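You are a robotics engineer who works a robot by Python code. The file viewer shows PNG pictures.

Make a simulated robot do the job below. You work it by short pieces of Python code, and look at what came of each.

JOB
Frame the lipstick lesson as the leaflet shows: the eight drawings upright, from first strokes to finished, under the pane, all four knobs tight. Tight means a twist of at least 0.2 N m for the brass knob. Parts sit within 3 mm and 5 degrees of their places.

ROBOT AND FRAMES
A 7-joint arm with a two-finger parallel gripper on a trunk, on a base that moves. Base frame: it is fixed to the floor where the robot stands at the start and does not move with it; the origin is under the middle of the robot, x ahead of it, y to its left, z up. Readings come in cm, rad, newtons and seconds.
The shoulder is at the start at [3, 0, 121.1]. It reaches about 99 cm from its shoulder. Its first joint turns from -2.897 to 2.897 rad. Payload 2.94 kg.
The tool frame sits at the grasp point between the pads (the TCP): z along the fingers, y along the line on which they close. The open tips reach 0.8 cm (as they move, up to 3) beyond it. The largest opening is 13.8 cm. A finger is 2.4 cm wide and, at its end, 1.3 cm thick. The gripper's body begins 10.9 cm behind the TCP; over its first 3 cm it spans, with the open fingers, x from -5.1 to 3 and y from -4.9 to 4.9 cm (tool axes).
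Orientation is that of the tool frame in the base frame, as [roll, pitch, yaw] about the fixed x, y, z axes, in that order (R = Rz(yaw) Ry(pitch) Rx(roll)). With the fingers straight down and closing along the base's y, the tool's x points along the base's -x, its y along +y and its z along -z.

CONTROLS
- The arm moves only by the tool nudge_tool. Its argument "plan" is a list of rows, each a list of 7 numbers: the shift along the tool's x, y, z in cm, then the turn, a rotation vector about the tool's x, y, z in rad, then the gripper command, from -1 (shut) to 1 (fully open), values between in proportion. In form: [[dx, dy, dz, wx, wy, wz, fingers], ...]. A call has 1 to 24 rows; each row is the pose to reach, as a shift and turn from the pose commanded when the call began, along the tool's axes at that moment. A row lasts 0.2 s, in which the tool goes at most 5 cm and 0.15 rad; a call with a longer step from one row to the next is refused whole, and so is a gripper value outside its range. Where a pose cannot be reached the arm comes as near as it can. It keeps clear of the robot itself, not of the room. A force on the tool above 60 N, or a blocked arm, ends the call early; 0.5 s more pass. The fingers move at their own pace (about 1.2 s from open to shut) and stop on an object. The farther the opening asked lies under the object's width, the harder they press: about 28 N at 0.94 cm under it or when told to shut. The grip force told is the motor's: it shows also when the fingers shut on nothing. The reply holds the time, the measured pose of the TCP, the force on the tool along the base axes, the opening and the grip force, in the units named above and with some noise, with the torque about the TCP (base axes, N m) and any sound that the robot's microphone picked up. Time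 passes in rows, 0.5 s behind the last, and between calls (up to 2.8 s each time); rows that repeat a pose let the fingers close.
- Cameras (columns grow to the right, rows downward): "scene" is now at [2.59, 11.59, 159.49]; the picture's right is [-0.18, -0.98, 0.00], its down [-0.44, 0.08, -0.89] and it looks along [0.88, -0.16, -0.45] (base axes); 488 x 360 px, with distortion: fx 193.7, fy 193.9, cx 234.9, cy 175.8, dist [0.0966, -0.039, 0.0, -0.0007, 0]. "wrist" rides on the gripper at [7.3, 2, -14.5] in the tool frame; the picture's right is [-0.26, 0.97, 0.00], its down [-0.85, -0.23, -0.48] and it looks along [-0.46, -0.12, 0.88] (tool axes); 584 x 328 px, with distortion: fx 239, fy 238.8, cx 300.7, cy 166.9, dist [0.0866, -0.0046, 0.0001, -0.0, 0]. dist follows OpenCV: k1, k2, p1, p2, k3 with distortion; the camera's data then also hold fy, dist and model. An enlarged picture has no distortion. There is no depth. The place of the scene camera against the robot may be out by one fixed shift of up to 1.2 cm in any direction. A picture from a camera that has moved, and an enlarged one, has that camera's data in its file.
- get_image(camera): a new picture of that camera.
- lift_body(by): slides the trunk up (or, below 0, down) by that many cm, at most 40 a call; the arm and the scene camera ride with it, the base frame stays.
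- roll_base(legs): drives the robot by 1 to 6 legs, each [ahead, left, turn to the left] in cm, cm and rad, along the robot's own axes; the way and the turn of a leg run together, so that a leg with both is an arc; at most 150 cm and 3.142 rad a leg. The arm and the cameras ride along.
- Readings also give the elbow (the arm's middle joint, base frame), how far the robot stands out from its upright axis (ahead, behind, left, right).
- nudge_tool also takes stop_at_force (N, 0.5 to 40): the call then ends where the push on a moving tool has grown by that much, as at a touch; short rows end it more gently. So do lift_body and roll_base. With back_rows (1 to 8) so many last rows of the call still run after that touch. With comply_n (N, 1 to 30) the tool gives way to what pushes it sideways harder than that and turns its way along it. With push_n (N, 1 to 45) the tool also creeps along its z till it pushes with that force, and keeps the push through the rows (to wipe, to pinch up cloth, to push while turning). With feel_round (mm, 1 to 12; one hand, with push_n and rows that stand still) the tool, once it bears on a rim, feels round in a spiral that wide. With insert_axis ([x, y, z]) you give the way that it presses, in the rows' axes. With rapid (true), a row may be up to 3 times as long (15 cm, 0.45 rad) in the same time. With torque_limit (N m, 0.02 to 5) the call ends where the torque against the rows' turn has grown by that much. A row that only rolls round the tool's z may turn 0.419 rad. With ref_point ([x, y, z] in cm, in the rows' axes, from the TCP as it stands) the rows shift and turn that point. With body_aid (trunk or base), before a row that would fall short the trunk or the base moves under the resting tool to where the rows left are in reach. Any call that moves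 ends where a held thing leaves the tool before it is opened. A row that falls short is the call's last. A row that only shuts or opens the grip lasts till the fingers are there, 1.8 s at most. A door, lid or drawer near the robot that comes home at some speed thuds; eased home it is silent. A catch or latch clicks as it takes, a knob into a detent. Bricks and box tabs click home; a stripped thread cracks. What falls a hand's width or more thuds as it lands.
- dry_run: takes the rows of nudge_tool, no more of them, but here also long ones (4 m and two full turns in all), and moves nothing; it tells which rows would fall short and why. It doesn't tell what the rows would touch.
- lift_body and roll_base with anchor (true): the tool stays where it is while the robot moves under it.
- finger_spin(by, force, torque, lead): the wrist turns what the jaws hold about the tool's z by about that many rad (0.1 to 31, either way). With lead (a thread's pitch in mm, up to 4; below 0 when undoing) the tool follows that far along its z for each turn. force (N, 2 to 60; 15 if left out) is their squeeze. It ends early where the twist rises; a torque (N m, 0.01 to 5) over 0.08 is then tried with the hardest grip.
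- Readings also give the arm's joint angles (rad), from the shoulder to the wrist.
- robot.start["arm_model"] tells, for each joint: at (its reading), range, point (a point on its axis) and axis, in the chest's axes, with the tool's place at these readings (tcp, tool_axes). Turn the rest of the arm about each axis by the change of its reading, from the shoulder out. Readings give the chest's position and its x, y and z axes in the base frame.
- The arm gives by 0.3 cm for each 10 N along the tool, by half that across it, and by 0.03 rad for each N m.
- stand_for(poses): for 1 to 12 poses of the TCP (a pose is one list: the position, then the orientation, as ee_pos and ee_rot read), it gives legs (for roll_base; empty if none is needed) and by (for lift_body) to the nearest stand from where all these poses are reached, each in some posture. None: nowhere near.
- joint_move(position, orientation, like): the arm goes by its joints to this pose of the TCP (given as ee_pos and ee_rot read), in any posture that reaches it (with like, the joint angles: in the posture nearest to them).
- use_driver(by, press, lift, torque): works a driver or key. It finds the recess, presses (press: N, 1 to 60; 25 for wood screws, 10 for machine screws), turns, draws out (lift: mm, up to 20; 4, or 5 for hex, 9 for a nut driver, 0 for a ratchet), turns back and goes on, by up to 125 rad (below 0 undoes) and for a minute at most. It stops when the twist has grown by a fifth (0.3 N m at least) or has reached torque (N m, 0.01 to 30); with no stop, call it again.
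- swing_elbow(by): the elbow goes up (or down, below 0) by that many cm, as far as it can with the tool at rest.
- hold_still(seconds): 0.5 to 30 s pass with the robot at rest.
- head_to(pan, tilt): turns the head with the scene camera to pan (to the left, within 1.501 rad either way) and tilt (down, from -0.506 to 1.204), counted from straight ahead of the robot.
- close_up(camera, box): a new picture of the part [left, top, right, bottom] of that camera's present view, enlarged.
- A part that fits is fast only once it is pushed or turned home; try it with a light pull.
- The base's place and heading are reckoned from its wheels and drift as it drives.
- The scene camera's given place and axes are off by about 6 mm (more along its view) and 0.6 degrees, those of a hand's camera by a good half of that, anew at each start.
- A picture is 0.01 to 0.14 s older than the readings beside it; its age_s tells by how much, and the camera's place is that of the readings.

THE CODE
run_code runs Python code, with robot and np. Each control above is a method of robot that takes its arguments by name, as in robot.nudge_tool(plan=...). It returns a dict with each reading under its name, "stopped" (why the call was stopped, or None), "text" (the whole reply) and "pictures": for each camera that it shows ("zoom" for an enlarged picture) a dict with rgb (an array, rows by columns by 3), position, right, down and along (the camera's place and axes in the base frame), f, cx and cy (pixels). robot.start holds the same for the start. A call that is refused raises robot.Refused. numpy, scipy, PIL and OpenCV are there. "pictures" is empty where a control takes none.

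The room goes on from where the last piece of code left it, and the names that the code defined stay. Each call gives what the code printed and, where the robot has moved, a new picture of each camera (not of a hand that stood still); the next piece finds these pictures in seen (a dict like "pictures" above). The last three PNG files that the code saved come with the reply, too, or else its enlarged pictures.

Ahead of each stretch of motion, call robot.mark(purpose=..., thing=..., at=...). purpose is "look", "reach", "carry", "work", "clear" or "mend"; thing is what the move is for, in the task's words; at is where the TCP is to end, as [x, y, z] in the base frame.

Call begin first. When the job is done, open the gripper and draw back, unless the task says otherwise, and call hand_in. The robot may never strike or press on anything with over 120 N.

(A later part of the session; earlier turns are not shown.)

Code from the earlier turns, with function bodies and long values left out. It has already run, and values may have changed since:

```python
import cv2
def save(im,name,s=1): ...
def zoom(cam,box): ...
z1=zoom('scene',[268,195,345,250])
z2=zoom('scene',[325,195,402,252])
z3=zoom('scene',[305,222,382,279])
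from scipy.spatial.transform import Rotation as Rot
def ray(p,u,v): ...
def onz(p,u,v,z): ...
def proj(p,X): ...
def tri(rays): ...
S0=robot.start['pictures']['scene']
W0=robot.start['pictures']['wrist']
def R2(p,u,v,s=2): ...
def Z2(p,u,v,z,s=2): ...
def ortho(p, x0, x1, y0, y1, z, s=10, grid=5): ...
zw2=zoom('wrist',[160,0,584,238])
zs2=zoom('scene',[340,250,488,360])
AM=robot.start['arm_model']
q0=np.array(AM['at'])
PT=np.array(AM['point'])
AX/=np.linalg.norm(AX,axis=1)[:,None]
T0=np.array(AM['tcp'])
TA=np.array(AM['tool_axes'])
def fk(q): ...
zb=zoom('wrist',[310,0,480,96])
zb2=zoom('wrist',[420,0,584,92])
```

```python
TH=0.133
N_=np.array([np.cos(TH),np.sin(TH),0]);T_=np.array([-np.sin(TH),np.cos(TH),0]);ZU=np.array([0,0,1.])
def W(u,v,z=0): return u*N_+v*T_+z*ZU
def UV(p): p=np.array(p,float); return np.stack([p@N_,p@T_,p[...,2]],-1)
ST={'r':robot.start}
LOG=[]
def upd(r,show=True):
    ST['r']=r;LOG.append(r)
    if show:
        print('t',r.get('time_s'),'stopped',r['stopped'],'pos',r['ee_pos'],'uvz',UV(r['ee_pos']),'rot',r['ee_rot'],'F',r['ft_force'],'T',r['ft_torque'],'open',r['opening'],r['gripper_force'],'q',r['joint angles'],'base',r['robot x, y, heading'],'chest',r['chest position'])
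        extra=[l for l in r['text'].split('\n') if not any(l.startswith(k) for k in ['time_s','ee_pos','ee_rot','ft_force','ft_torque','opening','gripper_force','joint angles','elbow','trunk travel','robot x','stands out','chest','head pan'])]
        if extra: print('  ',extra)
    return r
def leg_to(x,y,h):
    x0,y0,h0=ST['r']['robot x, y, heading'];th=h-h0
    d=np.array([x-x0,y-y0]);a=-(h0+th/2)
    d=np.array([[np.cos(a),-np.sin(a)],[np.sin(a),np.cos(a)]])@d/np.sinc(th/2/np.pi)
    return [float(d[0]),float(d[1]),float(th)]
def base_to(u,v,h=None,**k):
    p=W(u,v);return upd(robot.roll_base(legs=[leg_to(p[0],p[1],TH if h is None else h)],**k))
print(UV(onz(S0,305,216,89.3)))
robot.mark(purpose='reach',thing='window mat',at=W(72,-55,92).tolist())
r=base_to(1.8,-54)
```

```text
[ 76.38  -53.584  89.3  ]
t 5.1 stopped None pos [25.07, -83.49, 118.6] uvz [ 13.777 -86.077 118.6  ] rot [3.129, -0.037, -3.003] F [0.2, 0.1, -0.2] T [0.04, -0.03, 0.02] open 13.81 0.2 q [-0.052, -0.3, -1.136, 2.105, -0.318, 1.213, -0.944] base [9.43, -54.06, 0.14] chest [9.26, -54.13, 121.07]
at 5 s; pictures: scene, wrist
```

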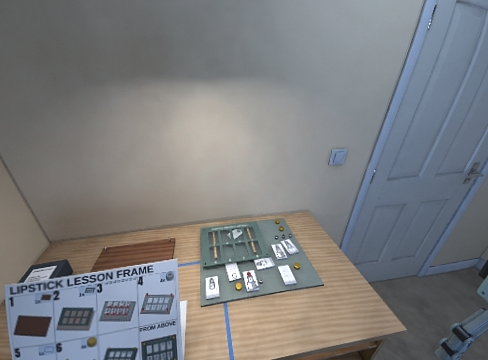

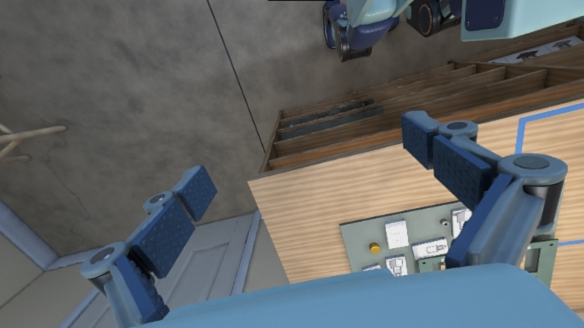

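```python
S1=seen['scene'];W1=seen['wrist']
zA=zoom('scene',[193,216,274,276]);zB=zoom('scene',[195,252,276,312]);zC=zoom('scene',[88,228,188,302])
zD=zoom('scene',[250,212,331,272]);zE=zoom('scene',[250,245,331,305])
save(zA['rgb'],'a.png',2.5);save(zB['rgb'],'b.png',2.5);save(zC['rgb'],'c.png',2.5)
```

```text
at 5 s; pictures: a.png, b.png, c.png
```

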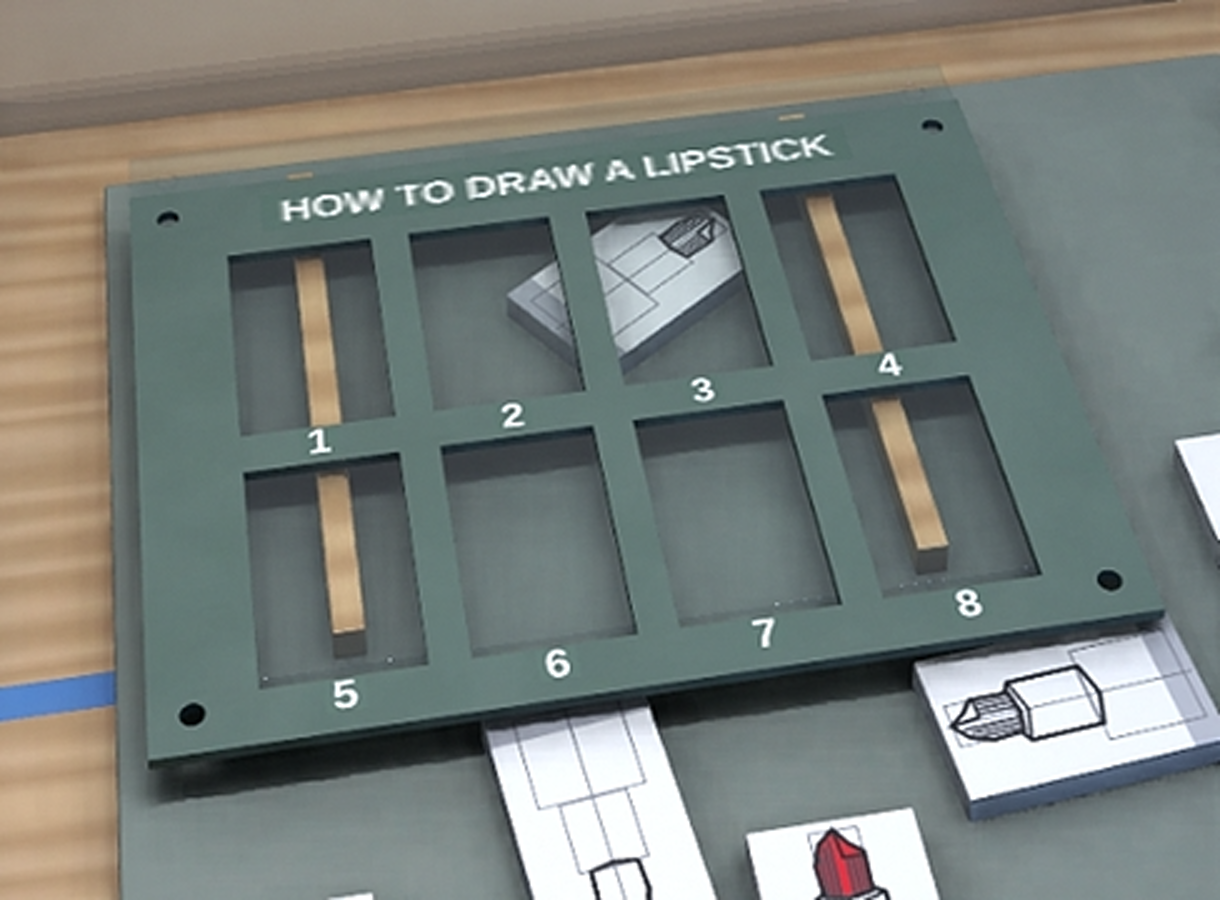

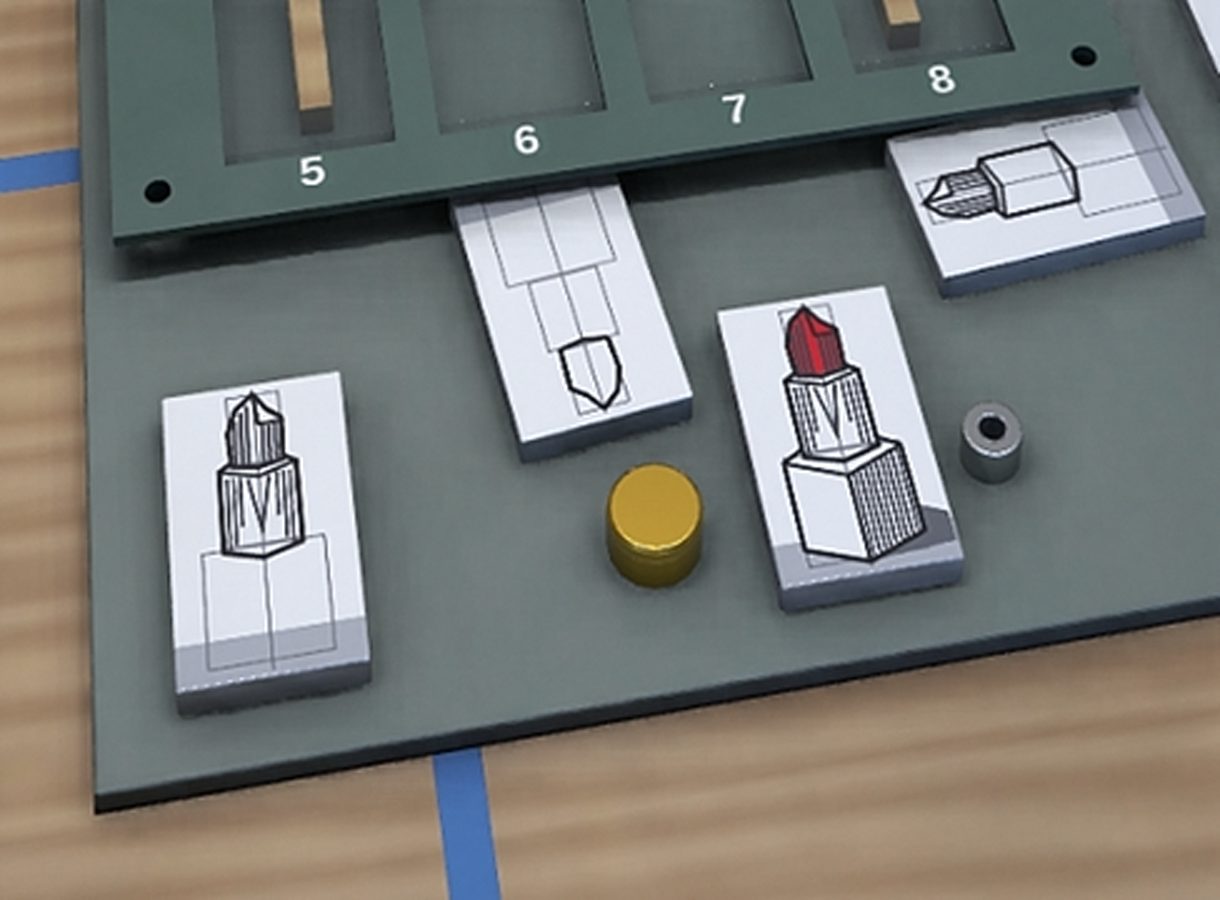

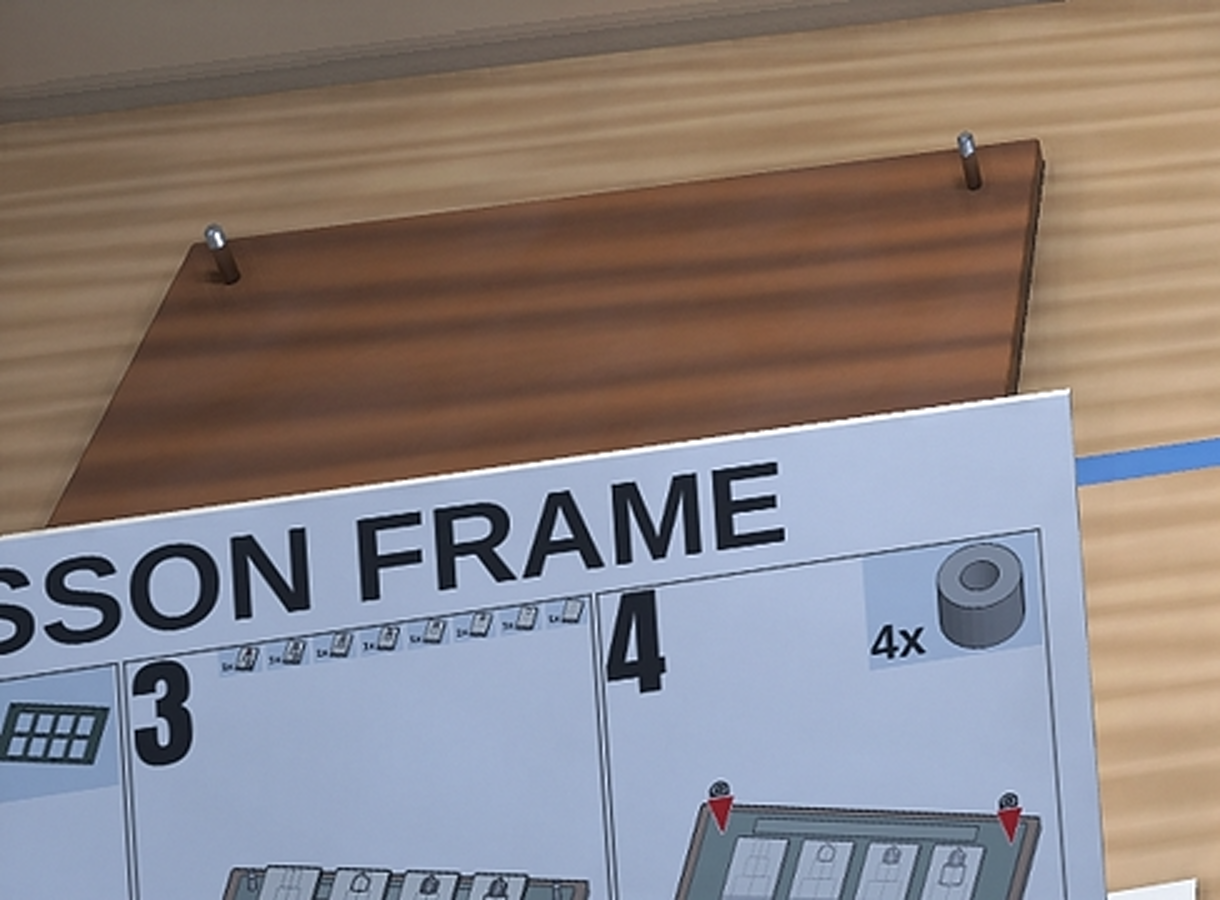

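```python
def T2(*obs):
    X,e=tri([R2(p,u,v,s) for p,u,v,s in obs]);return X,e
for n,obs in [('mask TL',[(z1,140,245,2),(zA,168,218,2.5)]),('mask TR',[(z1,648,137,2),(zA,932,126,2.5)]),('mask BR',[(z2,277,412,2),(zA,1109,580,2.5)]),
  ('leaf TR',[(z1,643,402,2),(zC,1070,390,2.5)]),('knob top',[(z3,420,1105-720,2),(zB,655,505,2.5)]),('spacer top',[(z3,605,1028-720,2),(zB,992,428,2.5)]),
  ('t8 corner BR',[(z3,637,1107-720,2),(zB,963,556,2.5)]),('t8 TL',[(z3,372,978-720,2),(zB,717,311,2.5)]),('bar end',[(z1,829,411,2),(zA,932,546,2.5)])]:
    X,e=T2(*obs);print(n,UV(X),np.round(e,2))
zw3=zoom('wrist',[330,180,584,323]);save(zw3['rgb'],'a.png',2)
save(zD['rgb'],'b.png',2.5)
zF=zoom('scene',[150,270,260,352]);save(zF['rgb'],'c.png',2)
```

```text
mask TL [ 83.331 -40.929  89.081] [0.09 0.09]
mask TR [ 83.062 -67.836  89.326] [0.12 0.12]
mask BR [ 62.969 -67.842  89.07 ] [0.17 0.17]
leaf TR [ 47.132 -33.82  111.997] [0.12 0.12]
knob top [ 52.168 -53.04   87.819] [0.26 0.26]
spacer top [ 52.748 -62.104  88.01 ] [0.16 0.16]
t8 corner BR [ 49.613 -60.433  87.791] [0.18 0.18]
t8 TL [ 57.545 -55.766  87.836] [0.12 0.12]
bar end [ 65.789 -63.24   88.263] [0.16 0.16]
at 5 s; pictures: a.png, b.png, c.png
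```

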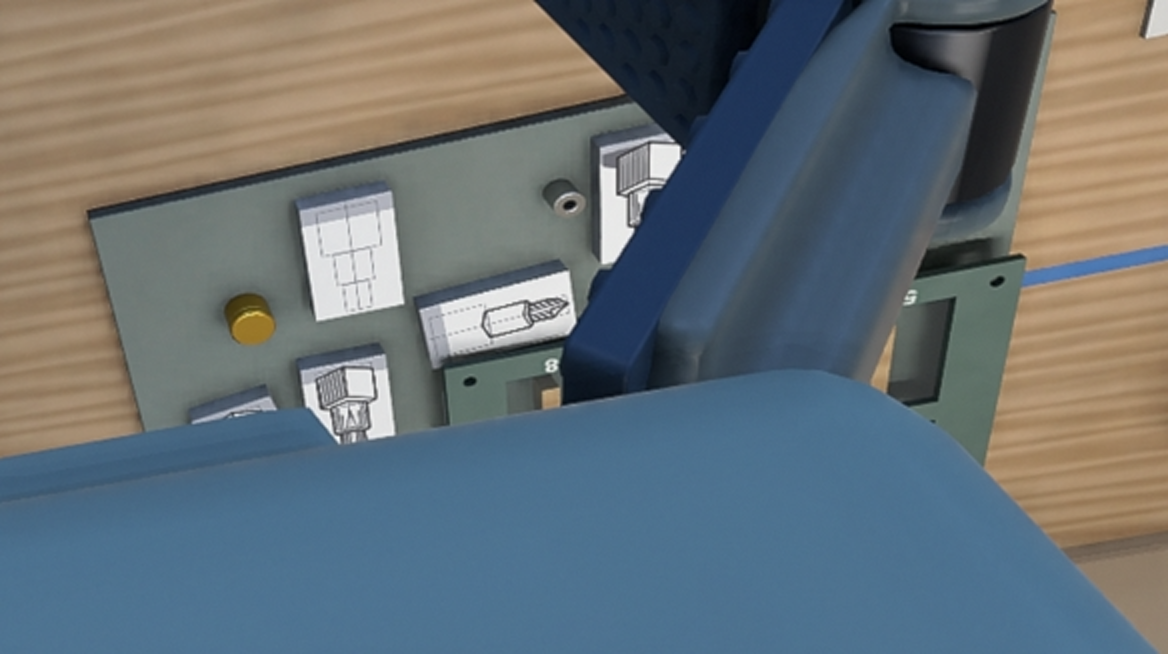

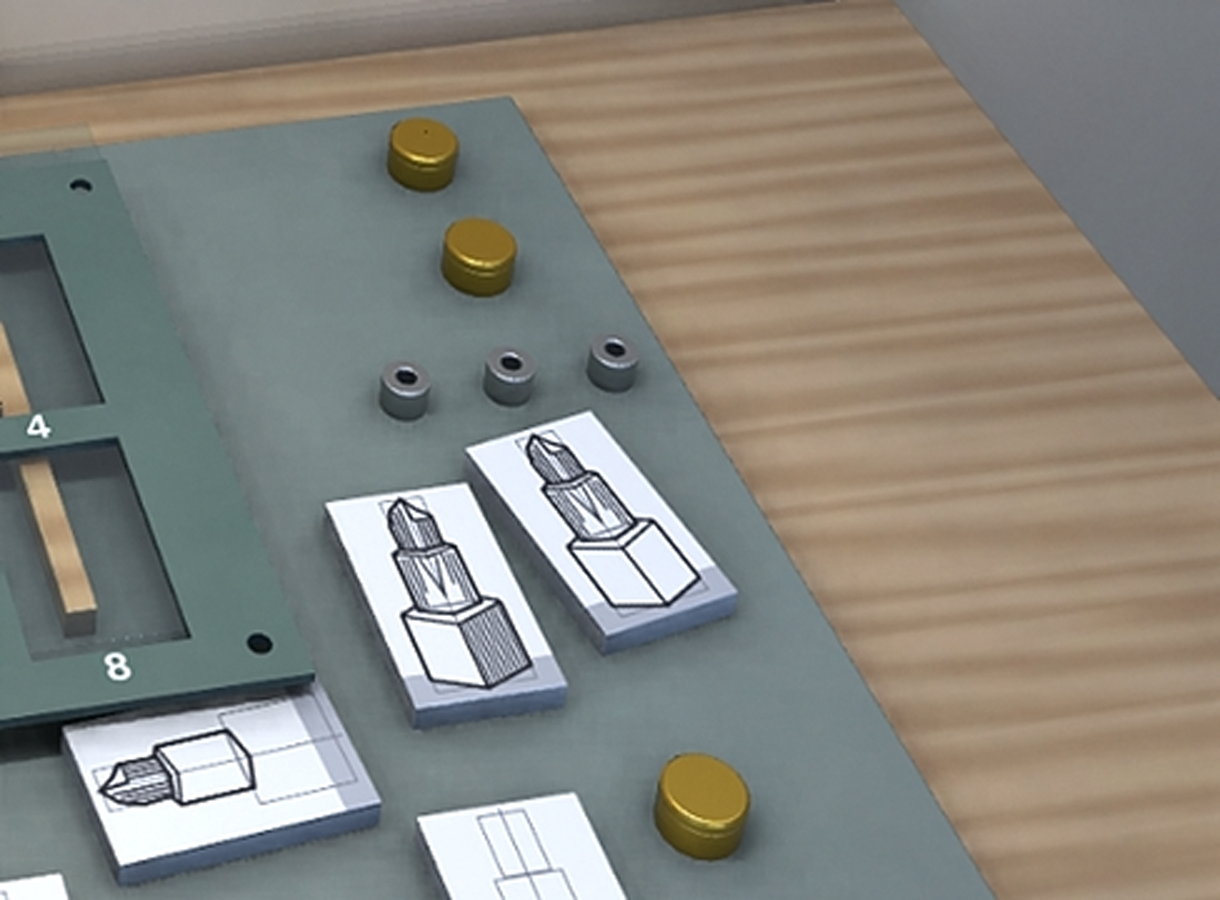

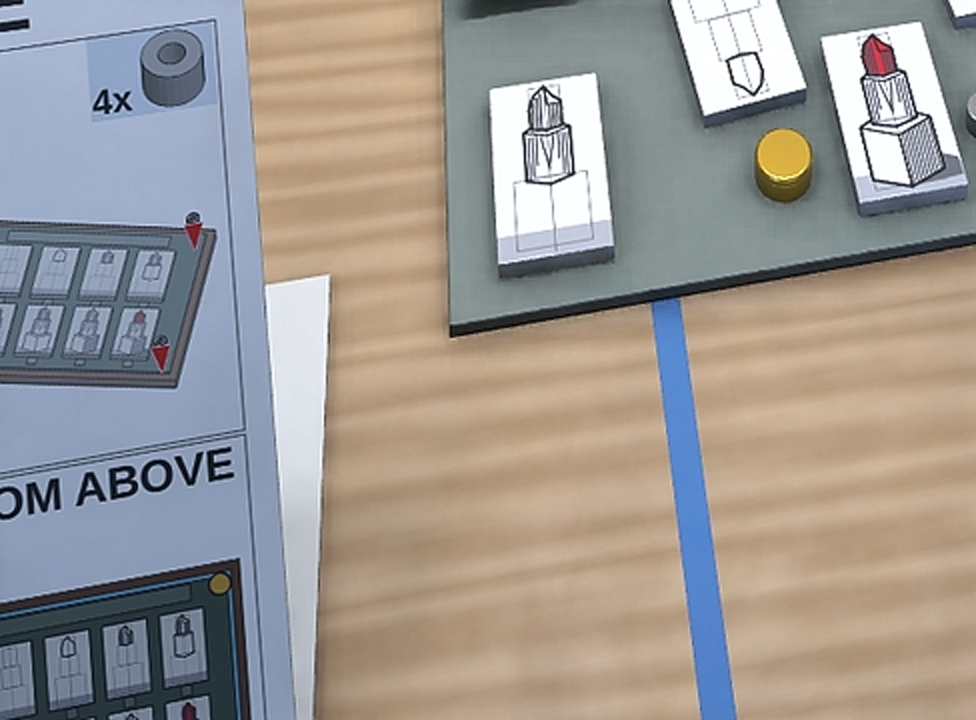

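```python
def P(p,u,v,z,s=2.5): return UV(Z2(p,u,v,z,s))
zm=89.1
print('mask holes',[P(zA,*a,zm) for a in [(168,218),(932,126),(1109,580),(192,714)]])
print('mask corners',[P(zA,*a,zm) for a in [(131,198),(958,100),(1166,608),(148,761)]])
for n,c in [('w1',[(228,256),(371,239),(396,416),(241,436)]),('w2',[(409,234),(550,217),(586,391),(435,411)]),('w3',[(586,212),(725,196),(774,366),(626,386)]),('w4',[(760,191),(896,175),(958,342),(813,361)]),
 ('w5',[(244,473),(400,453),(429,664),(260,689)]),('w6',[(441,447),(594,427),(637,634),(473,658)]),('w7',[(633,421),(784,401),(842,604),(681,628)]),('w8',[(822,395),(970,375),(1042,575),(885,598)])]:
    print(n,np.array([P(zA,*a,zm)[:2] for a in c]).round(2).tolist())
print('pane far corners',P(zA,129,160,zm-.35),P(zA,942,66,zm-.35))
print('t5',[P(zB,*a,87.8) for a in [(162,399),(340,372),(370,659),(176,694)]])
print('t8',[P(zB,*a,87.8) for a in [(717,311),(885,286),(963,556),(781,587)]])
print('studs base',P(zC,230,278,87.5),P(zC,974,185,87.5),'corners',P(zC,191,245,87.5),P(zC,1039,139,87.5),P(zC,1008,395,87.5))
for z in (89.5,90,90.5): print('tops',P(zC,214,230,z),P(zC,965,136,z))
print('leaf base',P(zF,330,275,86.5,2),P(zF,315,719,86.5,2),'tray corner',P(zF,450,325,86.9,2),P(zF,450,337,86.4,2))
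print('spacers',[P(zD,*a,88) for a in [(405,377),(510,364),(614,350)]],'knobs',[P(zD,*a,88.1) for a in [(423,140),(480,242),(703,790)]])
```

```text
mask holes [array([ 83.445, -40.928,  89.1  ]), array([ 83.493, -67.945,  89.1  ]), array([ 63.159, -67.868,  89.1  ]), array([ 63.119, -40.932,  89.1  ])]
mask corners [array([ 84.665, -39.7  ,  89.1  ]), array([ 84.689, -69.236,  89.1  ]), array([ 61.898, -69.194,  89.1  ]), array([ 61.782, -39.668,  89.1  ])]
w1 [[81.25, -42.86], [81.23, -47.69], [73.18, -47.72], [73.19, -42.86]]
w2 [[81.25, -48.98], [81.24, -53.83], [73.18, -53.79], [73.17, -48.96]]
w3 [[81.27, -55.09], [81.23, -59.95], [73.2, -59.92], [73.17, -55.08]]
w4 [[81.26, -61.19], [81.24, -66.04], [73.2, -66.04], [73.19, -61.21]]
w5 [[71.67, -42.87], [71.64, -47.69], [63.65, -47.7], [63.63, -42.87]]
w6 [[71.67, -48.97], [71.65, -53.8], [63.65, -53.77], [63.64, -48.97]]
w7 [[71.69, -55.05], [71.68, -59.92], [63.67, -59.88], [63.64, -55.06]]
w8 [[71.72, -61.16], [71.74, -66.03], [63.68, -65.97], [63.66, -61.17]]
pane far corners [ 87.036 -39.655  88.75 ] [ 87.02  -69.293  88.75 ]
t5 [array([ 57.668, -40.747,  87.8  ]), array([ 57.648, -45.471,  87.8  ]), array([ 49.773, -45.461,  87.8  ]), array([ 49.727, -40.755,  87.8  ])]
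t8 [array([ 57.72 , -55.784,  87.8  ]), array([ 57.686, -60.501,  87.8  ]), array([ 49.82 , -60.454,  87.8  ]), array([ 49.821, -55.754,  87.8  ])]
studs base [80.124  2.894 87.5  ] [ 80.139 -24.312  87.5  ] corners [82.136  5.001 87.5  ] [ 82.26  -26.612  87.5  ] [ 69.515 -26.704  87.5  ]
tops [80.626  3.098 89.5  ] [ 80.77  -24.186  89.5  ]
tops [80.083  2.766 90.   ] [ 80.226 -24.323  90.   ]
tops [79.539  2.434 90.5  ] [ 79.681 -24.46   90.5  ]
leaf base [ 51.334 -33.888  86.5  ] [ 36.262 -33.952  86.5  ] tray corner [ 48.231 -38.723  86.9  ] [ 48.062 -38.681  86.4  ]
spacers [array([ 73.721, -76.454,  88.   ]), array([ 73.686, -80.11 ,  88.   ]), array([ 73.7  , -83.792,  88.   ])] knobs [array([ 84.88 , -81.325,  88.1  ]), array([ 79.359, -81.317,  88.1  ]), array([ 56.911, -78.968,  88.1  ])]
at 5 s; pictures: none, as the robot has not moved
```

```python
for i in range(4):
    r=robot.get_image(camera='wrist');p=r['pictures']['wrist'];print(list(r.keys()) if i==0 else '',p['position'],np.round(p['along'],5).tolist(),np.round(p['right'],5).tolist(),r.get('ee_pos'),r.get('ee_rot'),p['age_s'])
def pose(r=None):
    r=r or ST['r'];return np.array(r['ee_pos'],float),Rot.from_euler('xyz',r['ee_rot']).as_matrix()
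for rr,pp in [(robot.start,W0),(ST['r'],W1)]:
    t,R=pose(rr);print(R.T@(pp['position']-t),(R.T@np.c_[pp['right'],pp['down'],pp['along']]).T.round(4).tolist())
def Rdown(psi,lean=0,side=0):
    """fingers down; psi = turn about world z from 'tool x = -u'; lean tips the fingers toward +u, side toward +v"""
    R=np.c_[-N_,T_,-ZU]
    return Rot.from_rotvec(N_*side).as_matrix()@Rot.from_rotvec(-T_*lean).as_matrix()@Rot.from_rotvec(ZU*psi).as_matrix()@R
t,R=pose(robot.start);CAMP=R.T@(W0['position']-t);CAMR=R.T@np.c_[W0['right'],W0['down'],W0['along']]
def wcam(t,R):
    d=dict(W0);d.pop('rgb');M=R@CAMR
    d.update(position=t+R@CAMP,right=M[:,0],down=M[:,1],along=M[:,2]);return d
holes=np.array([W(83.45,-40.93,89.1),W(83.45,-67.93,89.1),W(63.15,-67.93,89.1),W(63.15,-40.93,89.1)])
for nm,(u,v,psi) in dict(a=(69.8,-54.43,0),b=(74.8,-54.43,0),c=(72.43,-52.3,np.pi/2),d=(72.43,-56.5,-np.pi/2),e=(72.43,-56.5,np.pi/2)).items():
    print(nm,proj(wcam(W(u,v,91.8),Rdown(psi)),holes).round().tolist())
```

```text
['stopped', 'text', 'taken', 'pictures'] [ 18.45 -82.6  133.09] [0.4374, -0.0526, -0.8977] [0.1266, 0.992, 0.0035] None None 0.048
 [ 18.45 -82.6  133.09] [0.4374, -0.0526, -0.8977] [0.1266, 0.992, 0.0035] None None 0.048
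 [ 18.45 -82.6  133.09] [0.4374, -0.0526, -0.8977] [0.1266, 0.992, 0.0035] None None 0.048
 [ 18.45 -82.6  133.09] [0.4374, -0.0526, -0.8977] [0.1266, 0.992, 0.0035] None None 0.048
[  7.2     1.96  -14.338] [[-0.2614, 0.9652, -0.0013], [-0.8493, -0.2307, -0.4748], [-0.4586, -0.123, 0.8801]]
[  6.965   1.975 -14.218] [[-0.2621, 0.9651, -0.0011], [-0.849, -0.231, -0.4752], [-0.4589, -0.1236, 0.8798]]
a [[480.0, 242.0], [212.0, 290.0], [81.0, 107.0], [514.0, -28.0]]
b [[484.0, 199.0], [191.0, 258.0], [11.0, 18.0], [543.0, -187.0]]
c [[226.0, 271.0], [-24.0, -103.0], [438.0, -314.0], [430.0, 232.0]]
d [[494.0, -343.0], [451.0, 229.0], [242.0, 268.0], [12.0, -112.0]]
e [[241.0, 296.0], [56.0, 11.0], [431.0, -126.0], [432.0, 263.0]]
at 5 s; pictures: none, as the robot has not moved
```

```python
from scipy.spatial.transform import Slerp
from scipy.ndimage import gaussian_filter1d
ST['w']=13.8
def gcmd(w): return float(np.clip(w/6.9-1,-1,1))
def make_path(p0,R0,w0,wps,v=4.0,om=0.12,blend=0.6,ease=2.0,nmin=1):
    """wps: list of (pos,R,width); returns list of (pos,R,width) rows on a smooth path"""
    Ps=[np.array(p0,float)];Rs=[R0];Ws=[w0];L=[0]
    for wp in wps:
        p,R,w=wp[:3];vv=wp[3] if len(wp)>3 else v
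        p=Ps[-1] if p is None else np.array(p,float);R=Rs[-1] if R is None else R;w=Ws[-1] if w is None else w
        d=max(np.linalg.norm(p-Ps[-1])/vv,Rot.from_matrix(Rs[-1].T@R).magnitude()/om,1e-3)
        Ps.append(p);Rs.append(R);Ws.append(w);L.append(L[-1]+d)
    L=np.array(L);Ps=np.array(Ps);tot=L[-1]
    s=np.linspace(0,tot,801);Pd=np.c_[[np.interp(s,L,Ps[:,i]) for i in range(3)]].T
    if len(wps)>1 and blend>0:
        sg=blend/(tot/800);n=min(800,int(4*sg))
        ext=np.vstack([2*Pd[0]-Pd[n:0:-1],Pd,2*Pd[-1]-Pd[-2:-n-2:-1]]);Pd=gaussian_filter1d(ext,sg,axis=0,mode='nearest')[n:n+801]
        Pd[0]=Ps[0];Pd[-1]=Ps[-1]
    n=max(nmin,int(np.ceil(tot+min(ease,tot)))) 
    if n>24 and tot<=23.5: n=24
    ta=min(max(n-tot,1e-3),n/2);t=np.arange(1,n+1,dtype=float);vm=tot/(n-ta)
    ss=np.where(t<ta,vm*t*t/(2*ta),np.where(t>n-ta,tot-vm*(n-t)**2/(2*ta),vm*(t-ta/2)));ss=np.clip(ss,0,tot)
    sl=Slerp(L,Rot.from_matrix(np.array(Rs)))
    return [(np.array([np.interp(x,s,Pd[:,i]) for i in range(3)]),sl(x).as_matrix(),float(np.interp(x,L,Ws))) for x in ss]
def to_rows(path,p0,R0):
    return [[*map(float,R0.T@(p-p0)),*map(float,Rot.from_matrix(R0.T@R).as_rotvec()),gcmd(w)] for p,R,w in path]
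def cur():
    return pose()
def move(wps,v=4.0,om=0.12,blend=0.6,ease=2.0,nmin=1,hold=0,dry=False,show=True,frm=None,**k):
    p0,R0=frm or cur();path=make_path(p0,R0,ST['w'],wps,v,om,blend,ease,nmin);path+=[path[-1]]*hold
    if dry:
        st=max(1,int(np.ceil(len(path)/24)));r=robot.dry_run(plan=to_rows(path[::-1][::st][::-1],p0,R0));print(len(path),'rows;',r['text']);return r
    while path:
        part,path=path[:24],path[24:]
        r=upd(robot.nudge_tool(plan=to_rows(part,p0,R0),**k),show and not path);ST['w']=part[-1][2];p0,R0=part[-1][:2];ST['cmd']=(p0,R0)
        if r['stopped']:
            if path or not show: upd(r)
            break
    return r
zfL=zoom('wrist',[130,150,250,260]);zfR=zoom('wrist',[380,100,500,220]);ROPEN=ST['r']
wp=[(W(67,-56,103),Rdown(0),3.2)]
move(wp,dry=True)
robot.mark(purpose='reach',thing='window mat',at=W(69.8,-54.4,91.8).tolist())
r=move(wp);print(r['elbow'],r['pictures'].keys())
save(np.vstack([zfL['rgb'],zfR['rgb']]),'a.png',2)
```

```text
18 rows; every row is in reach
t 9.6 stopped None pos [73.87, -46.52, 102.84] uvz [ 67.049 -55.905 102.84 ] rot [-3.136, -0.007, -3.012] F [-0.6, 0.0, 0.7] T [0.0, -0.02, -0.03] open 3.2 0.0 q [-0.286, 0.92, -0.578, 1.176, 0.485, 1.182, -0.281] base [9.42, -54.04, 0.14] chest [9.19, -54.07, 121.25]
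   ["joints allow a turn about the tool's z of: [3.491, -3.316]"]
[40.87, -42.99, 140.68] dict_keys([])
at 10 s; pictures: scene, wrist, a.png
```

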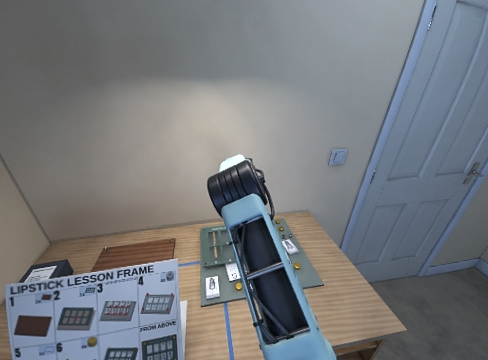

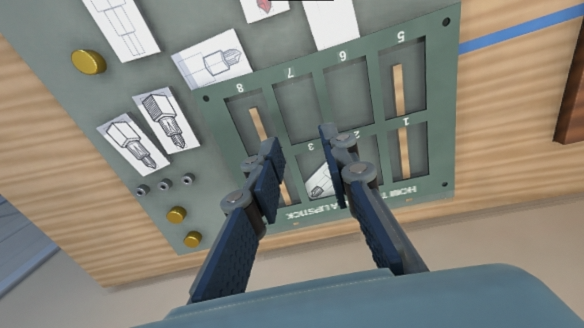

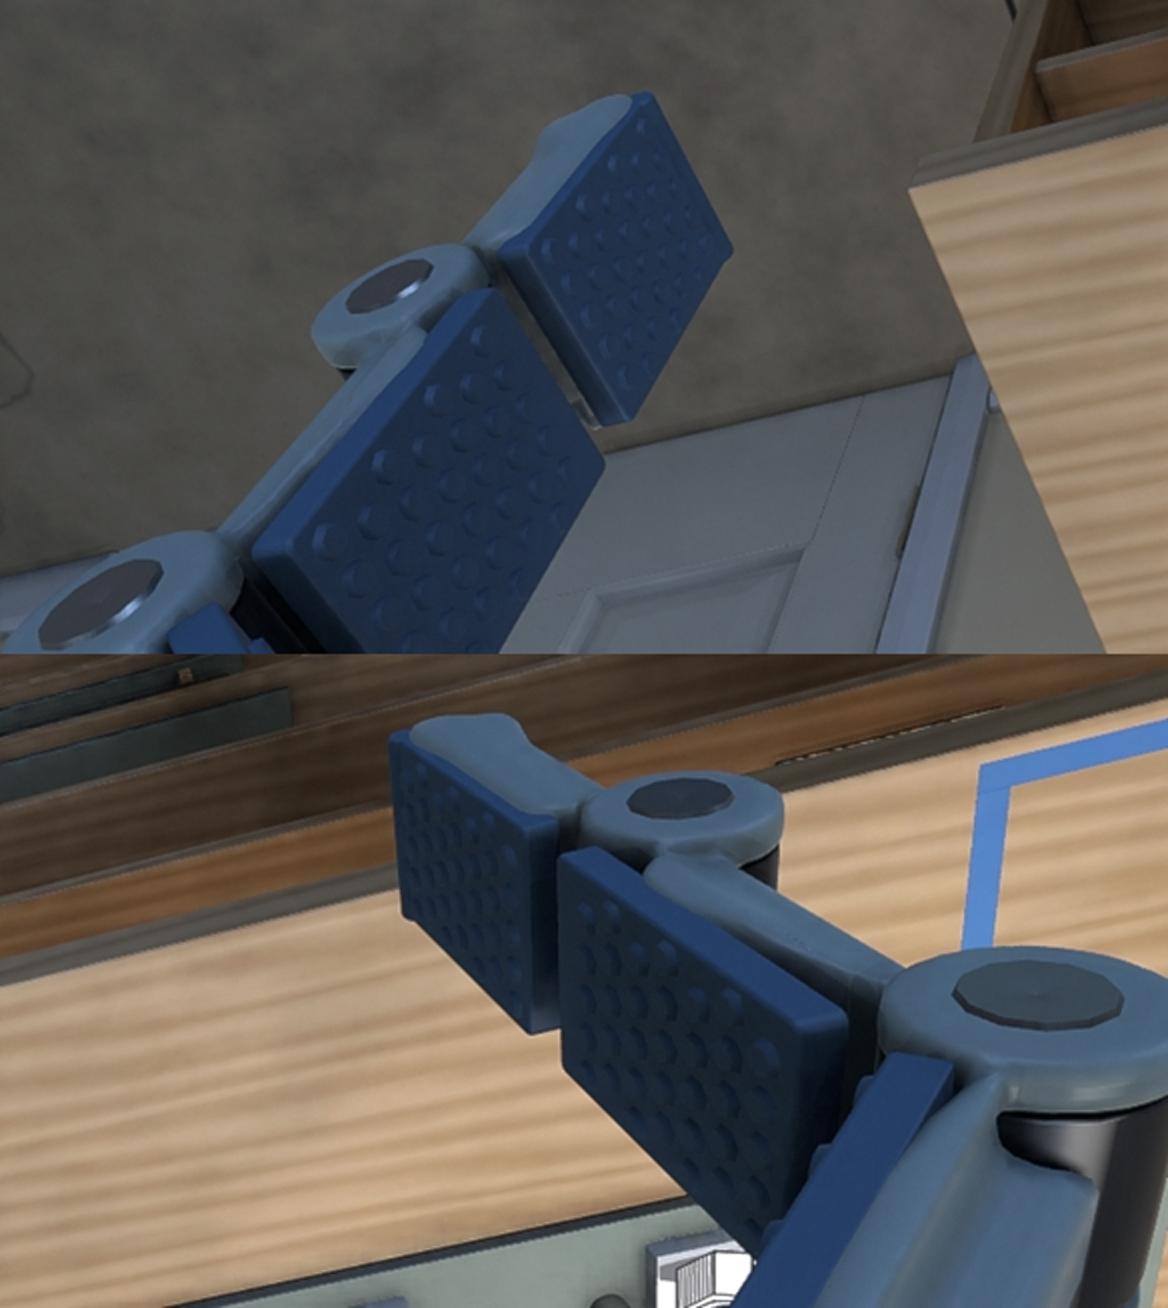

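```python
import time
def snap(cam='wrist',k=3,box=None):
    """stitched, undistorted picture at about k times"""
    Wd,Hd=(584,328) if cam=='wrist' else (488,360)
    l,t,r_,b=box or (0,0,Wd,Hd)
    bw,bh=Wd/k,Hd/k
    nx=max(1,int(np.ceil((r_-l-bw)/(bw*.92)))+1);ny=max(1,int(np.ceil((b-t-bh)/(bh*.88)))+1)
    zs_=[]
    for y in np.linspace(t,max(t,b-bh),ny):
        for x in np.linspace(l,max(l,r_-bw),nx):
            x=min(x,Wd-bw);y=min(y,Hd-bh)
            zs_.append(zoom(cam,[float(x),float(y),float(x+bw),float(y+bh)]))
    f=float(np.median([z['f'] for z in zs_]))
    x0=min((0-z['cx'])/z['f'] for z in zs_);x1=max((Wd-1-z['cx'])/z['f'] for z in zs_)
    y0=min((0-z['cy'])/z['f'] for z in zs_);y1=max((Hd-1-z['cy'])/z['f'] for z in zs_)
    w,h=int((x1-x0)*f),int((y1-y0)*f);cx,cy=-x0*f,-y0*f
    acc=np.zeros((h,w,3),np.float32);wt=np.zeros((h,w),np.float32)
    win=(np.minimum(np.arange(Hd)+1,Hd-np.arange(Hd))[:,None].clip(0,20)*np.minimum(np.arange(Wd)+1,Wd-np.arange(Wd))[None,:].clip(0,20)).astype(np.float32)**2
    for z in zs_:
        s=f/z['f'];M=np.array([[s,0,cx-s*z['cx']],[0,s,cy-s*z['cy']]])
        a=cv2.warpAffine(z['rgb'].astype(np.float32),M,(w,h),flags=cv2.INTER_CUBIC,borderMode=cv2.BORDER_REPLICATE);m=cv2.warpAffine(win,M,(w,h))
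        acc+=a*m[...,None];wt+=m
    d={kk:zs_[0][kk] for kk in ['position','right','down','along']}
    d.update(rgb=np.clip(acc/np.maximum(wt,1e-6)[...,None],0,255).astype(np.uint8),f=f,cx=cx,cy=cy,r=ST['r'],cam=cam)
    return d
t0=time.time();V1=snap();print(time.time()-t0,V1['rgb'].shape,V1['f'],V1['cx'],V1['cy'])
save(V1['rgb'],'a.png')
t,R=pose();print(R.T@(V1['position']-t),(R.T@np.c_[V1['right'],V1['down'],V1['along']]).T.round(4).tolist())
```

```text
8.815092325210571 (968, 1687, 3) 731.95 866.5121195578 492.09302530104173
[  7.248   1.951 -14.321] [[-0.2621, 0.965, -0.0037], [-0.8475, -0.232, -0.4776], [-0.4618, -0.122, 0.8786]]
at 10 s; pictures: a.png
```

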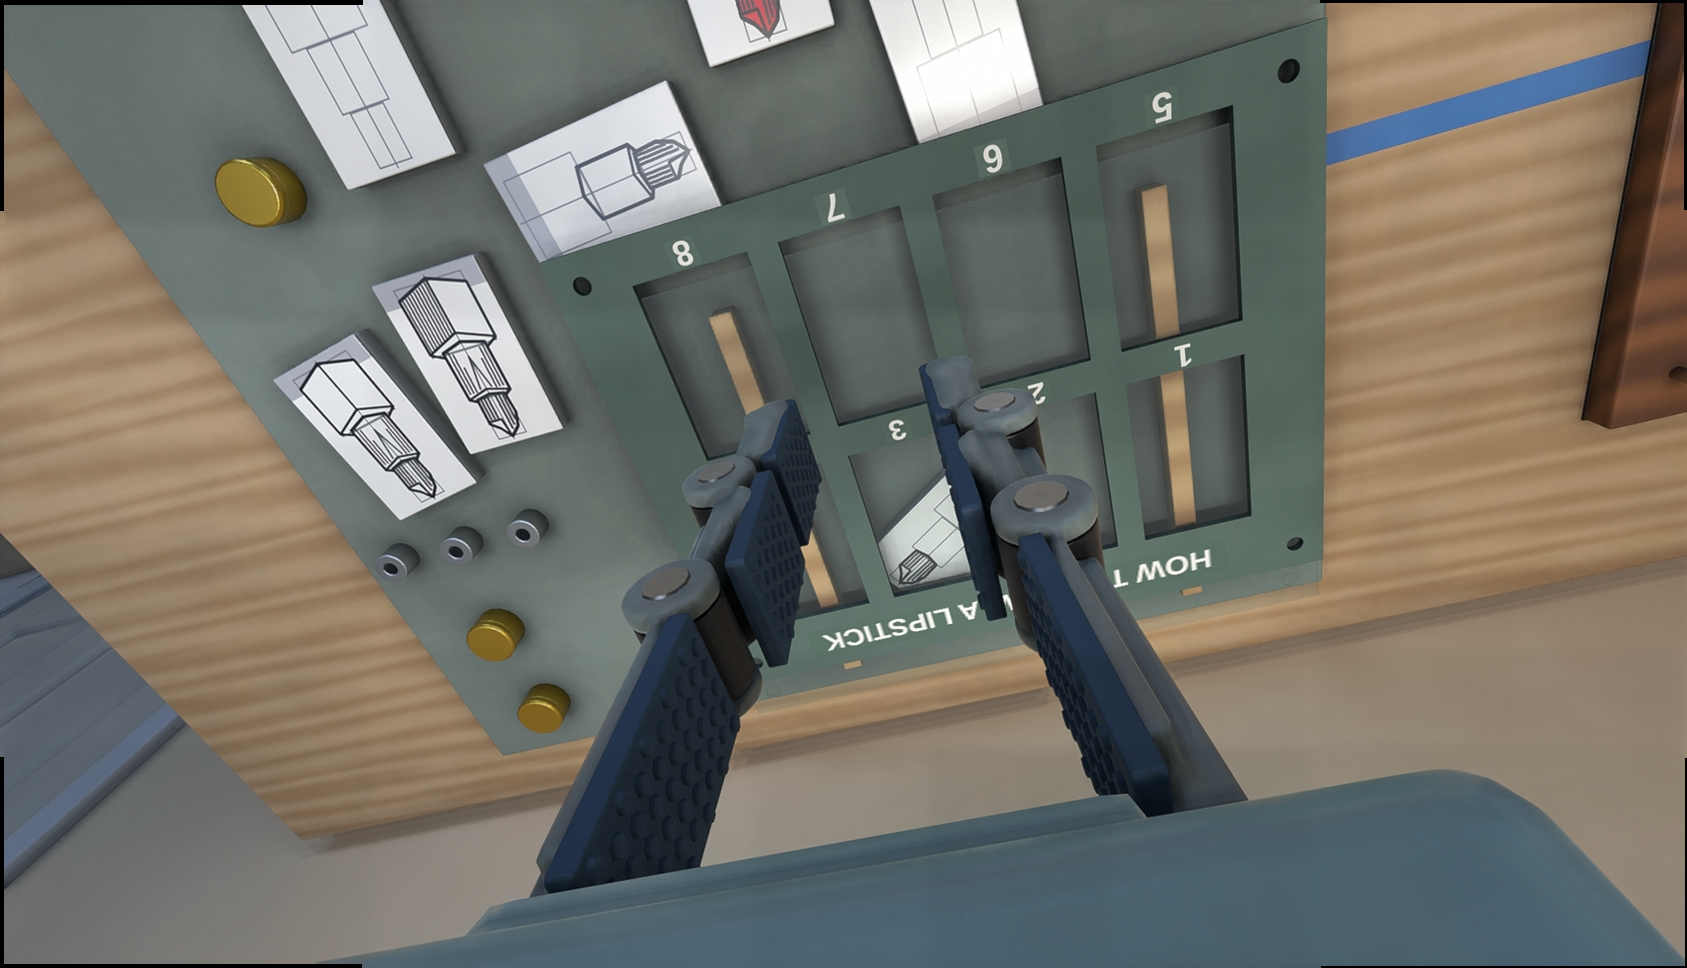

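```python
from scipy.optimize import least_squares
def crop(V,cx,cy,w=300,h=200,s=3,gam=1.0):
    x0,y0=int(cx-w/2),int(cy-h/2)
    M=np.array([[s,0,-x0*s+(s-1)/2],[0,s,-y0*s+(s-1)/2]],float)
    im=cv2.warpAffine(V['rgb'],M,(w*s,h*s),flags=cv2.INTER_CUBIC)
    if gam!=1: im=np.clip((im/255.)**gam*255,0,255).astype(np.uint8)
    for x in range(-(-x0//20)*20,x0+w,20):
        X=int((x-x0)*s+(s-1)/2);cv2.line(im,(X,0),(X,6),(255,255,0),1)
        if x%40==0: cv2.putText(im,str(x),(X-14,18),0,.4,(255,255,0),1)
    for y in range(-(-y0//20)*20,y0+h,20):
        Y=int((y-y0)*s+(s-1)/2);cv2.line(im,(0,Y),(6,Y),(255,255,0),1);cv2.putText(im,str(y),(8,Y+4),0,.4,(255,255,0),1)
    return im
CAMP=np.array([7.2,1.96,-14.33])
def toolcam(V):
    d={k:V[k] for k in ['f','cx','cy']};d.update(position=CAMP,right=CAMR[:,0],down=CAMR[:,1],along=CAMR[:,2]);return d
def onplane(p,u,v,ax,val):
    o,d=ray(p,u,v);return o+d*(val-o[ax])/d[ax]
tc=toolcam(V1)
for n,uv,y in [('L near',(796,400),-1.6),('L far',(822,452),-1.6),('L base near',(777,466),-1.6),('L base far',(808,545),-1.6)]:
    print(n,onplane(tc,*uv,1,y))
print('R near',onplane(tc,920,367,0,1.2),'L near',onplane(tc,796,400,0,1.2))
tl=toolcam(zfL);tr=toolcam(zfR)
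for uv in [(650,92),(735,252),(632,424),(522,252)]: print('openL',onplane(tl,uv[0]/2-.25,uv[1]/2-.25,1,-6.9))
for uv in [(388,735-656),(402,915-656),(530,1034-656),(527,825-656)]: print('openR',onplane(tr,uv[0]/2-.25,uv[1]/2-.25,1,6.9))
def fkpose(r):
    p,R,pts,ax=fk(np.array(r['joint angles']));h=r['robot x, y, heading'][2];C=np.array(r['chest axes']).T
    return np.array(r['chest position'])+C@p,C@R
for rr,V in [(robot.start,W0),(ROPEN,W1),(V1['r'],V1)]:
    t,R=fkpose(rr);print(t-rr['ee_pos'],Rot.from_matrix(pose(rr)[1].T@R).as_rotvec(),R.T@(V['position']-t),(R.T@np.c_[V['right'],V['down'],V['along']]).T.round(4).tolist(),rr['chest axes'])
zz1=zoom('wrist',[232,112,352,180]);save(zz1['rgb'],'a.png',2)
```

```text
L near [ 0.981 -1.6    3.572]
L far [-1.144 -1.6    4.756]
L base near [ 1.139 -1.6   -0.609]
L base far [-0.995 -1.6   -0.44 ]
R near [1.2   1.725 3.014] L near [ 1.2   -1.475  2.943]
openL [ 1.158 -6.9    1.041]
openL [-1.271 -6.9    1.07 ]
openL [-1.123 -6.9   -2.389]
openL [ 1.227 -6.9   -2.466]
openR [1.368 6.9   0.659]
openR [-0.976  6.9    0.653]
openR [-0.732  6.9   -2.815]
openR [ 1.56   6.9   -2.874]
[-0.044 -0.032 -0.031] [-0.001  0.     0.001] [  7.165   1.999 -14.366] [[-0.2608, 0.9654, -0.0007], [-0.8492, -0.2298, -0.4753], [-0.459, -0.1234, 0.8798]] [[1.0, 0.0, 0.0], [0.0, 1.0, 0.0], [0.0, 0.0, 1.0]]
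[ 0.009  0.054 -0.165] [-0.    -0.    -0.001] [  6.98    1.939 -14.385] [[-0.2632, 0.9648, -0.0005], [-0.8489, -0.2317, -0.475], [-0.4584, -0.1245, 0.88]] [[0.9904, 0.1382, -0.0002], [-0.1382, 0.9904, 0.0007], [0.0003, -0.0007, 1.0]]
[-0.013  0.071  0.154] [-0.002 -0.003 -0.001] [  7.205   1.917 -14.182] [[-0.2627, 0.9649, -0.0008], [-0.8485, -0.2314, -0.4759], [-0.4594, -0.1243, 0.8795]] [[0.9904, 0.1382, 0.0], [-0.1382, 0.9904, 0.0], [0.0, 0.0, 1.0]]
at 10 s; pictures: a.png
```

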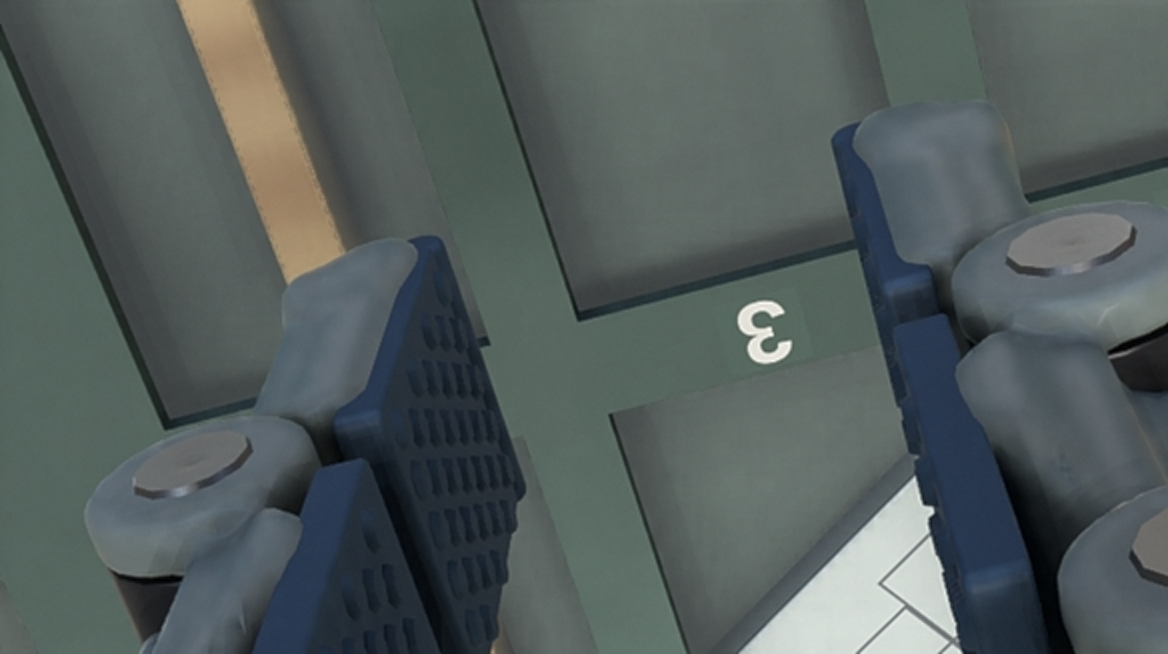

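```python
from scipy.ndimage import map_coordinates, gaussian_filter
def prep(V):
    if 'g' not in V: V['g']=gaussian_filter(V['rgb'].astype(np.float32),(0.8,0.8,0))
    return V['g']
def find_edges(V,Pw,Dw,Ow,kind,rng=5,thr=1.0):
    """Pw points, Dw tangents, Ow outward dirs (world). kind per point: -1 darker outward, +1 brighter outward, 0 any colour step"""
    g=prep(V);a=proj(V,Pw);t=proj(V,Pw+Dw*.05)-a;t/=np.linalg.norm(t,axis=1)[:,None]
    n=np.c_[-t[:,1],t[:,0]];o=proj(V,Pw+Ow*.05)-a;n*=np.sign((n*o).sum(1))[:,None]
    s=np.arange(-rng-1,rng+1.01,.25);tt=np.array([-2,-1,0,1,2.])
    xy=a[:,None,None,:]+s[None,:,None,None]*n[:,None,None,:]+tt[None,None,:,None]*t[:,None,None,:]
    pr=np.stack([map_coordinates(g[...,c],[xy[...,1],xy[...,0]],order=1,mode='nearest').mean(2) for c in range(3)],-1)
    d=(pr[:,4:]-pr[:,:-4]);sm=s[2:-2]
    kind=np.broadcast_to(kind,len(a))
    sc=np.where(kind[:,None]==0,np.linalg.norm(d,axis=2)/1.7,d.mean(2)*kind[:,None])
    i=sc.argmax(1);ok=(i>1)&(i<len(sm)-2)&(sc.max(1)>thr);i=i.clip(2,len(sm)-3);k=np.arange(len(a))
    y0,y1,y2=sc[k,i-2],sc[k,i],sc[k,i+2];off=sm[i]+.5*np.clip(.5*(y0-y2)/np.minimum(y0-2*y1+y2,-1e-6),-1,1)
    H,Wd=g.shape[:2];ok&=(a[:,0]>rng+6)&(a[:,0]<Wd-rng-6)&(a[:,1]>rng+6)&(a[:,1]<H-rng-6)
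    ok&=((Pw-V['position'])@V['along']>1)
    return a+off[:,None]*n,n,ok
MD=dict(Ha=11.4,Hb=14.76,ha=10.15,hb=13.5,wa=4.025,wb=2.42,pb=6.1,a1=3.92,a2=-5.63,r=.31,th=.3)
def rect_pts(ca,cb,ha,hb,inward,n=(12,8),m=.85):
    Pn=[];D=[];O=[];sg=-1 if inward else 1
    for s_ in (1,-1):
        for x in np.linspace(-m,m,n[0]): Pn.append([ca+x*ha,cb+s_*hb,0]);D.append([1,0,0]);O.append([0,s_*sg,0])
        for x in np.linspace(-m,m,n[1]): Pn.append([ca+s_*ha,cb+x*hb,0]);D.append([0,1,0]);O.append([s_*sg,0,0])
    return np.array(Pn,float),np.array(D,float),np.array(O,float)
def circ_pts(ca,cb,r,inward,n=16,z=0):
    an=np.arange(n)*2*np.pi/n;e=np.c_[np.cos(an),np.sin(an),0*an]
    return np.array([ca,cb,z])+r*e,np.c_[-e[:,1],e[:,0],0*an],e*(-1 if inward else 1)
def slot_ab(k,md=None):
    md=md or MD;return (md['a1'] if k<=4 else md['a2'],(1.5-(k-1)%4)*md['pb'])
def mask_model(md):
    parts=[rect_pts(0,0,md['Ha'],md['Hb'],False,(20,24),.95)]+[rect_pts(*slot_ab(k,md),md['wa'],md['wb'],True) for k in range(1,9)]+[circ_pts(sa*md['ha'],sb*md['hb'],md['r'],True) for sa in(1,-1) for sb in (1,-1)]
    tag=np.concatenate([np.full(len(p[0]),i) for i,p in enumerate(parts)])
    return [np.vstack([p[i] for p in parts]) for i in range(3)]+[tag]
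BT=np.c_[N_,T_,ZU]
def objpose(x): return W(*x[:3]),BT@Rot.from_euler('xyz',x[3:6]).as_matrix()
def fingermask(V):
    g=prep(V);m=((g[...,2]>g[...,1]+3)&(g[...,2]>g[...,0]+12)&(g.sum(2)<520)).astype(np.uint8)
    m=cv2.morphologyEx(m,cv2.MORPH_OPEN,np.ones((7,7),np.uint8));m=cv2.morphologyEx(m,cv2.MORPH_CLOSE,np.ones((41,41),np.uint8))
    return cv2.dilate(m,np.ones((25,25),np.uint8))
def mask_obs(V,x,md,rng,only=None):
    p,R=objpose(x);Pm,D,O,tag=mask_model(md);Pw=Pm@R.T+p;Ow=O@R.T
    wall=((V['position']-Pw)*Ow).sum(1)/np.linalg.norm(V['position']-Pw,axis=1)
    kind=np.where((wall>.08)|(tag>8),-1,0)
    m,n,ok=find_edges(V,Pw,D@R.T,Ow,kind,rng)
    if V.get('cam')=='wrist':
        fm=fingermask(V);ii=m.round().astype(int);ok&=fm[ii[:,1].clip(0,fm.shape[0]-1),ii[:,0].clip(0,fm.shape[1]-1)]==0
    if only is not None: ok&=only(tag,kind,Pm)
    return m,n,ok
def fit_mask(V,x,md=None,free=(),rngs=(14,8,4,3),only=None,fix=()):
    md=dict(md or MD);x=np.array(x,float);fr=[i for i in range(6) if i not in fix]
    for rng in rngs:
        m,n,ok=mask_obs(V,x,md,rng,only)
        def res(y):
            xx=x.copy();xx[fr]=y[:len(fr)]
            d=dict(md);d.update(zip(free,y[len(fr):]));p,R=objpose(xx);return ((proj(V,mask_model(d)[0][ok]@R.T+p)-m[ok])*n[ok]).sum(1)
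        s=least_squares(res,np.r_[x[fr],[md[k] for k in free]],loss='cauchy',f_scale=max(.4,rng/6));x[fr]=s.x[:len(fr)];md.update(zip(free,s.x[len(fr):]))
    print('mask fit',x[:3],np.round(x[3:],4).tolist(),'n',ok.sum(),'med',np.median(abs(s.fun)).round(2),{k:round(md[k],3) for k in free})
    return x,md,(m[ok],s.fun)
def overlay(V,pts,col=(255,0,0),im=None,r=1):
    im=V['rgb'].copy() if im is None else im
    for q in pts:
        if np.all(np.abs(q)<1e4): cv2.circle(im,(int(round(q[0]*8)),int(round(q[1]*8))),r*8,col,-1,cv2.LINE_AA,3)
    return im
hs=np.array([UV(onz(V1,*a,89.1)) for a in [(1288,70),(582,286),(1295,543)]]);print(hs)
c=(hs[1]+hs[2])/2
x1,md1,(m,e)=fit_mask(V1,[c[0],c[1],89.1,0,0,0])
x1,md1,(m,e)=fit_mask(V1,x1,free=('Ha','Hb','ha','wa','wb','pb','a1','a2','r'),rngs=(4,3))
im=overlay(V1,m[abs(e)<1],(0,255,0));save(overlay(V1,m[abs(e)>=1],(255,0,0),im),'a.png')
```

```text
[[ 62.773 -40.22   89.1  ]
 [ 63.034 -65.997  89.1  ]
 [ 82.04  -39.978  89.1  ]]
mask fit [ 73.186 -52.976  87.789] [0.0045, 0.0089, 0.0123] n 339 med 0.43 {}
mask fit [ 73.093 -52.986  87.823] [0.0012, -0.0045, 0.0092] n 343 med 0.08 {'Ha': np.float64(11.315), 'Hb': np.float64(14.776), 'ha': np.float64(10.042), 'wa': np.float64(4.001), 'wb': np.float64(2.433), 'pb': np.float64(6.106), 'a1': np.float64(3.933), 'a2': np.float64(-5.519), 'r': np.float64(0.363)}
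at 10 s; pictures: a.png
```

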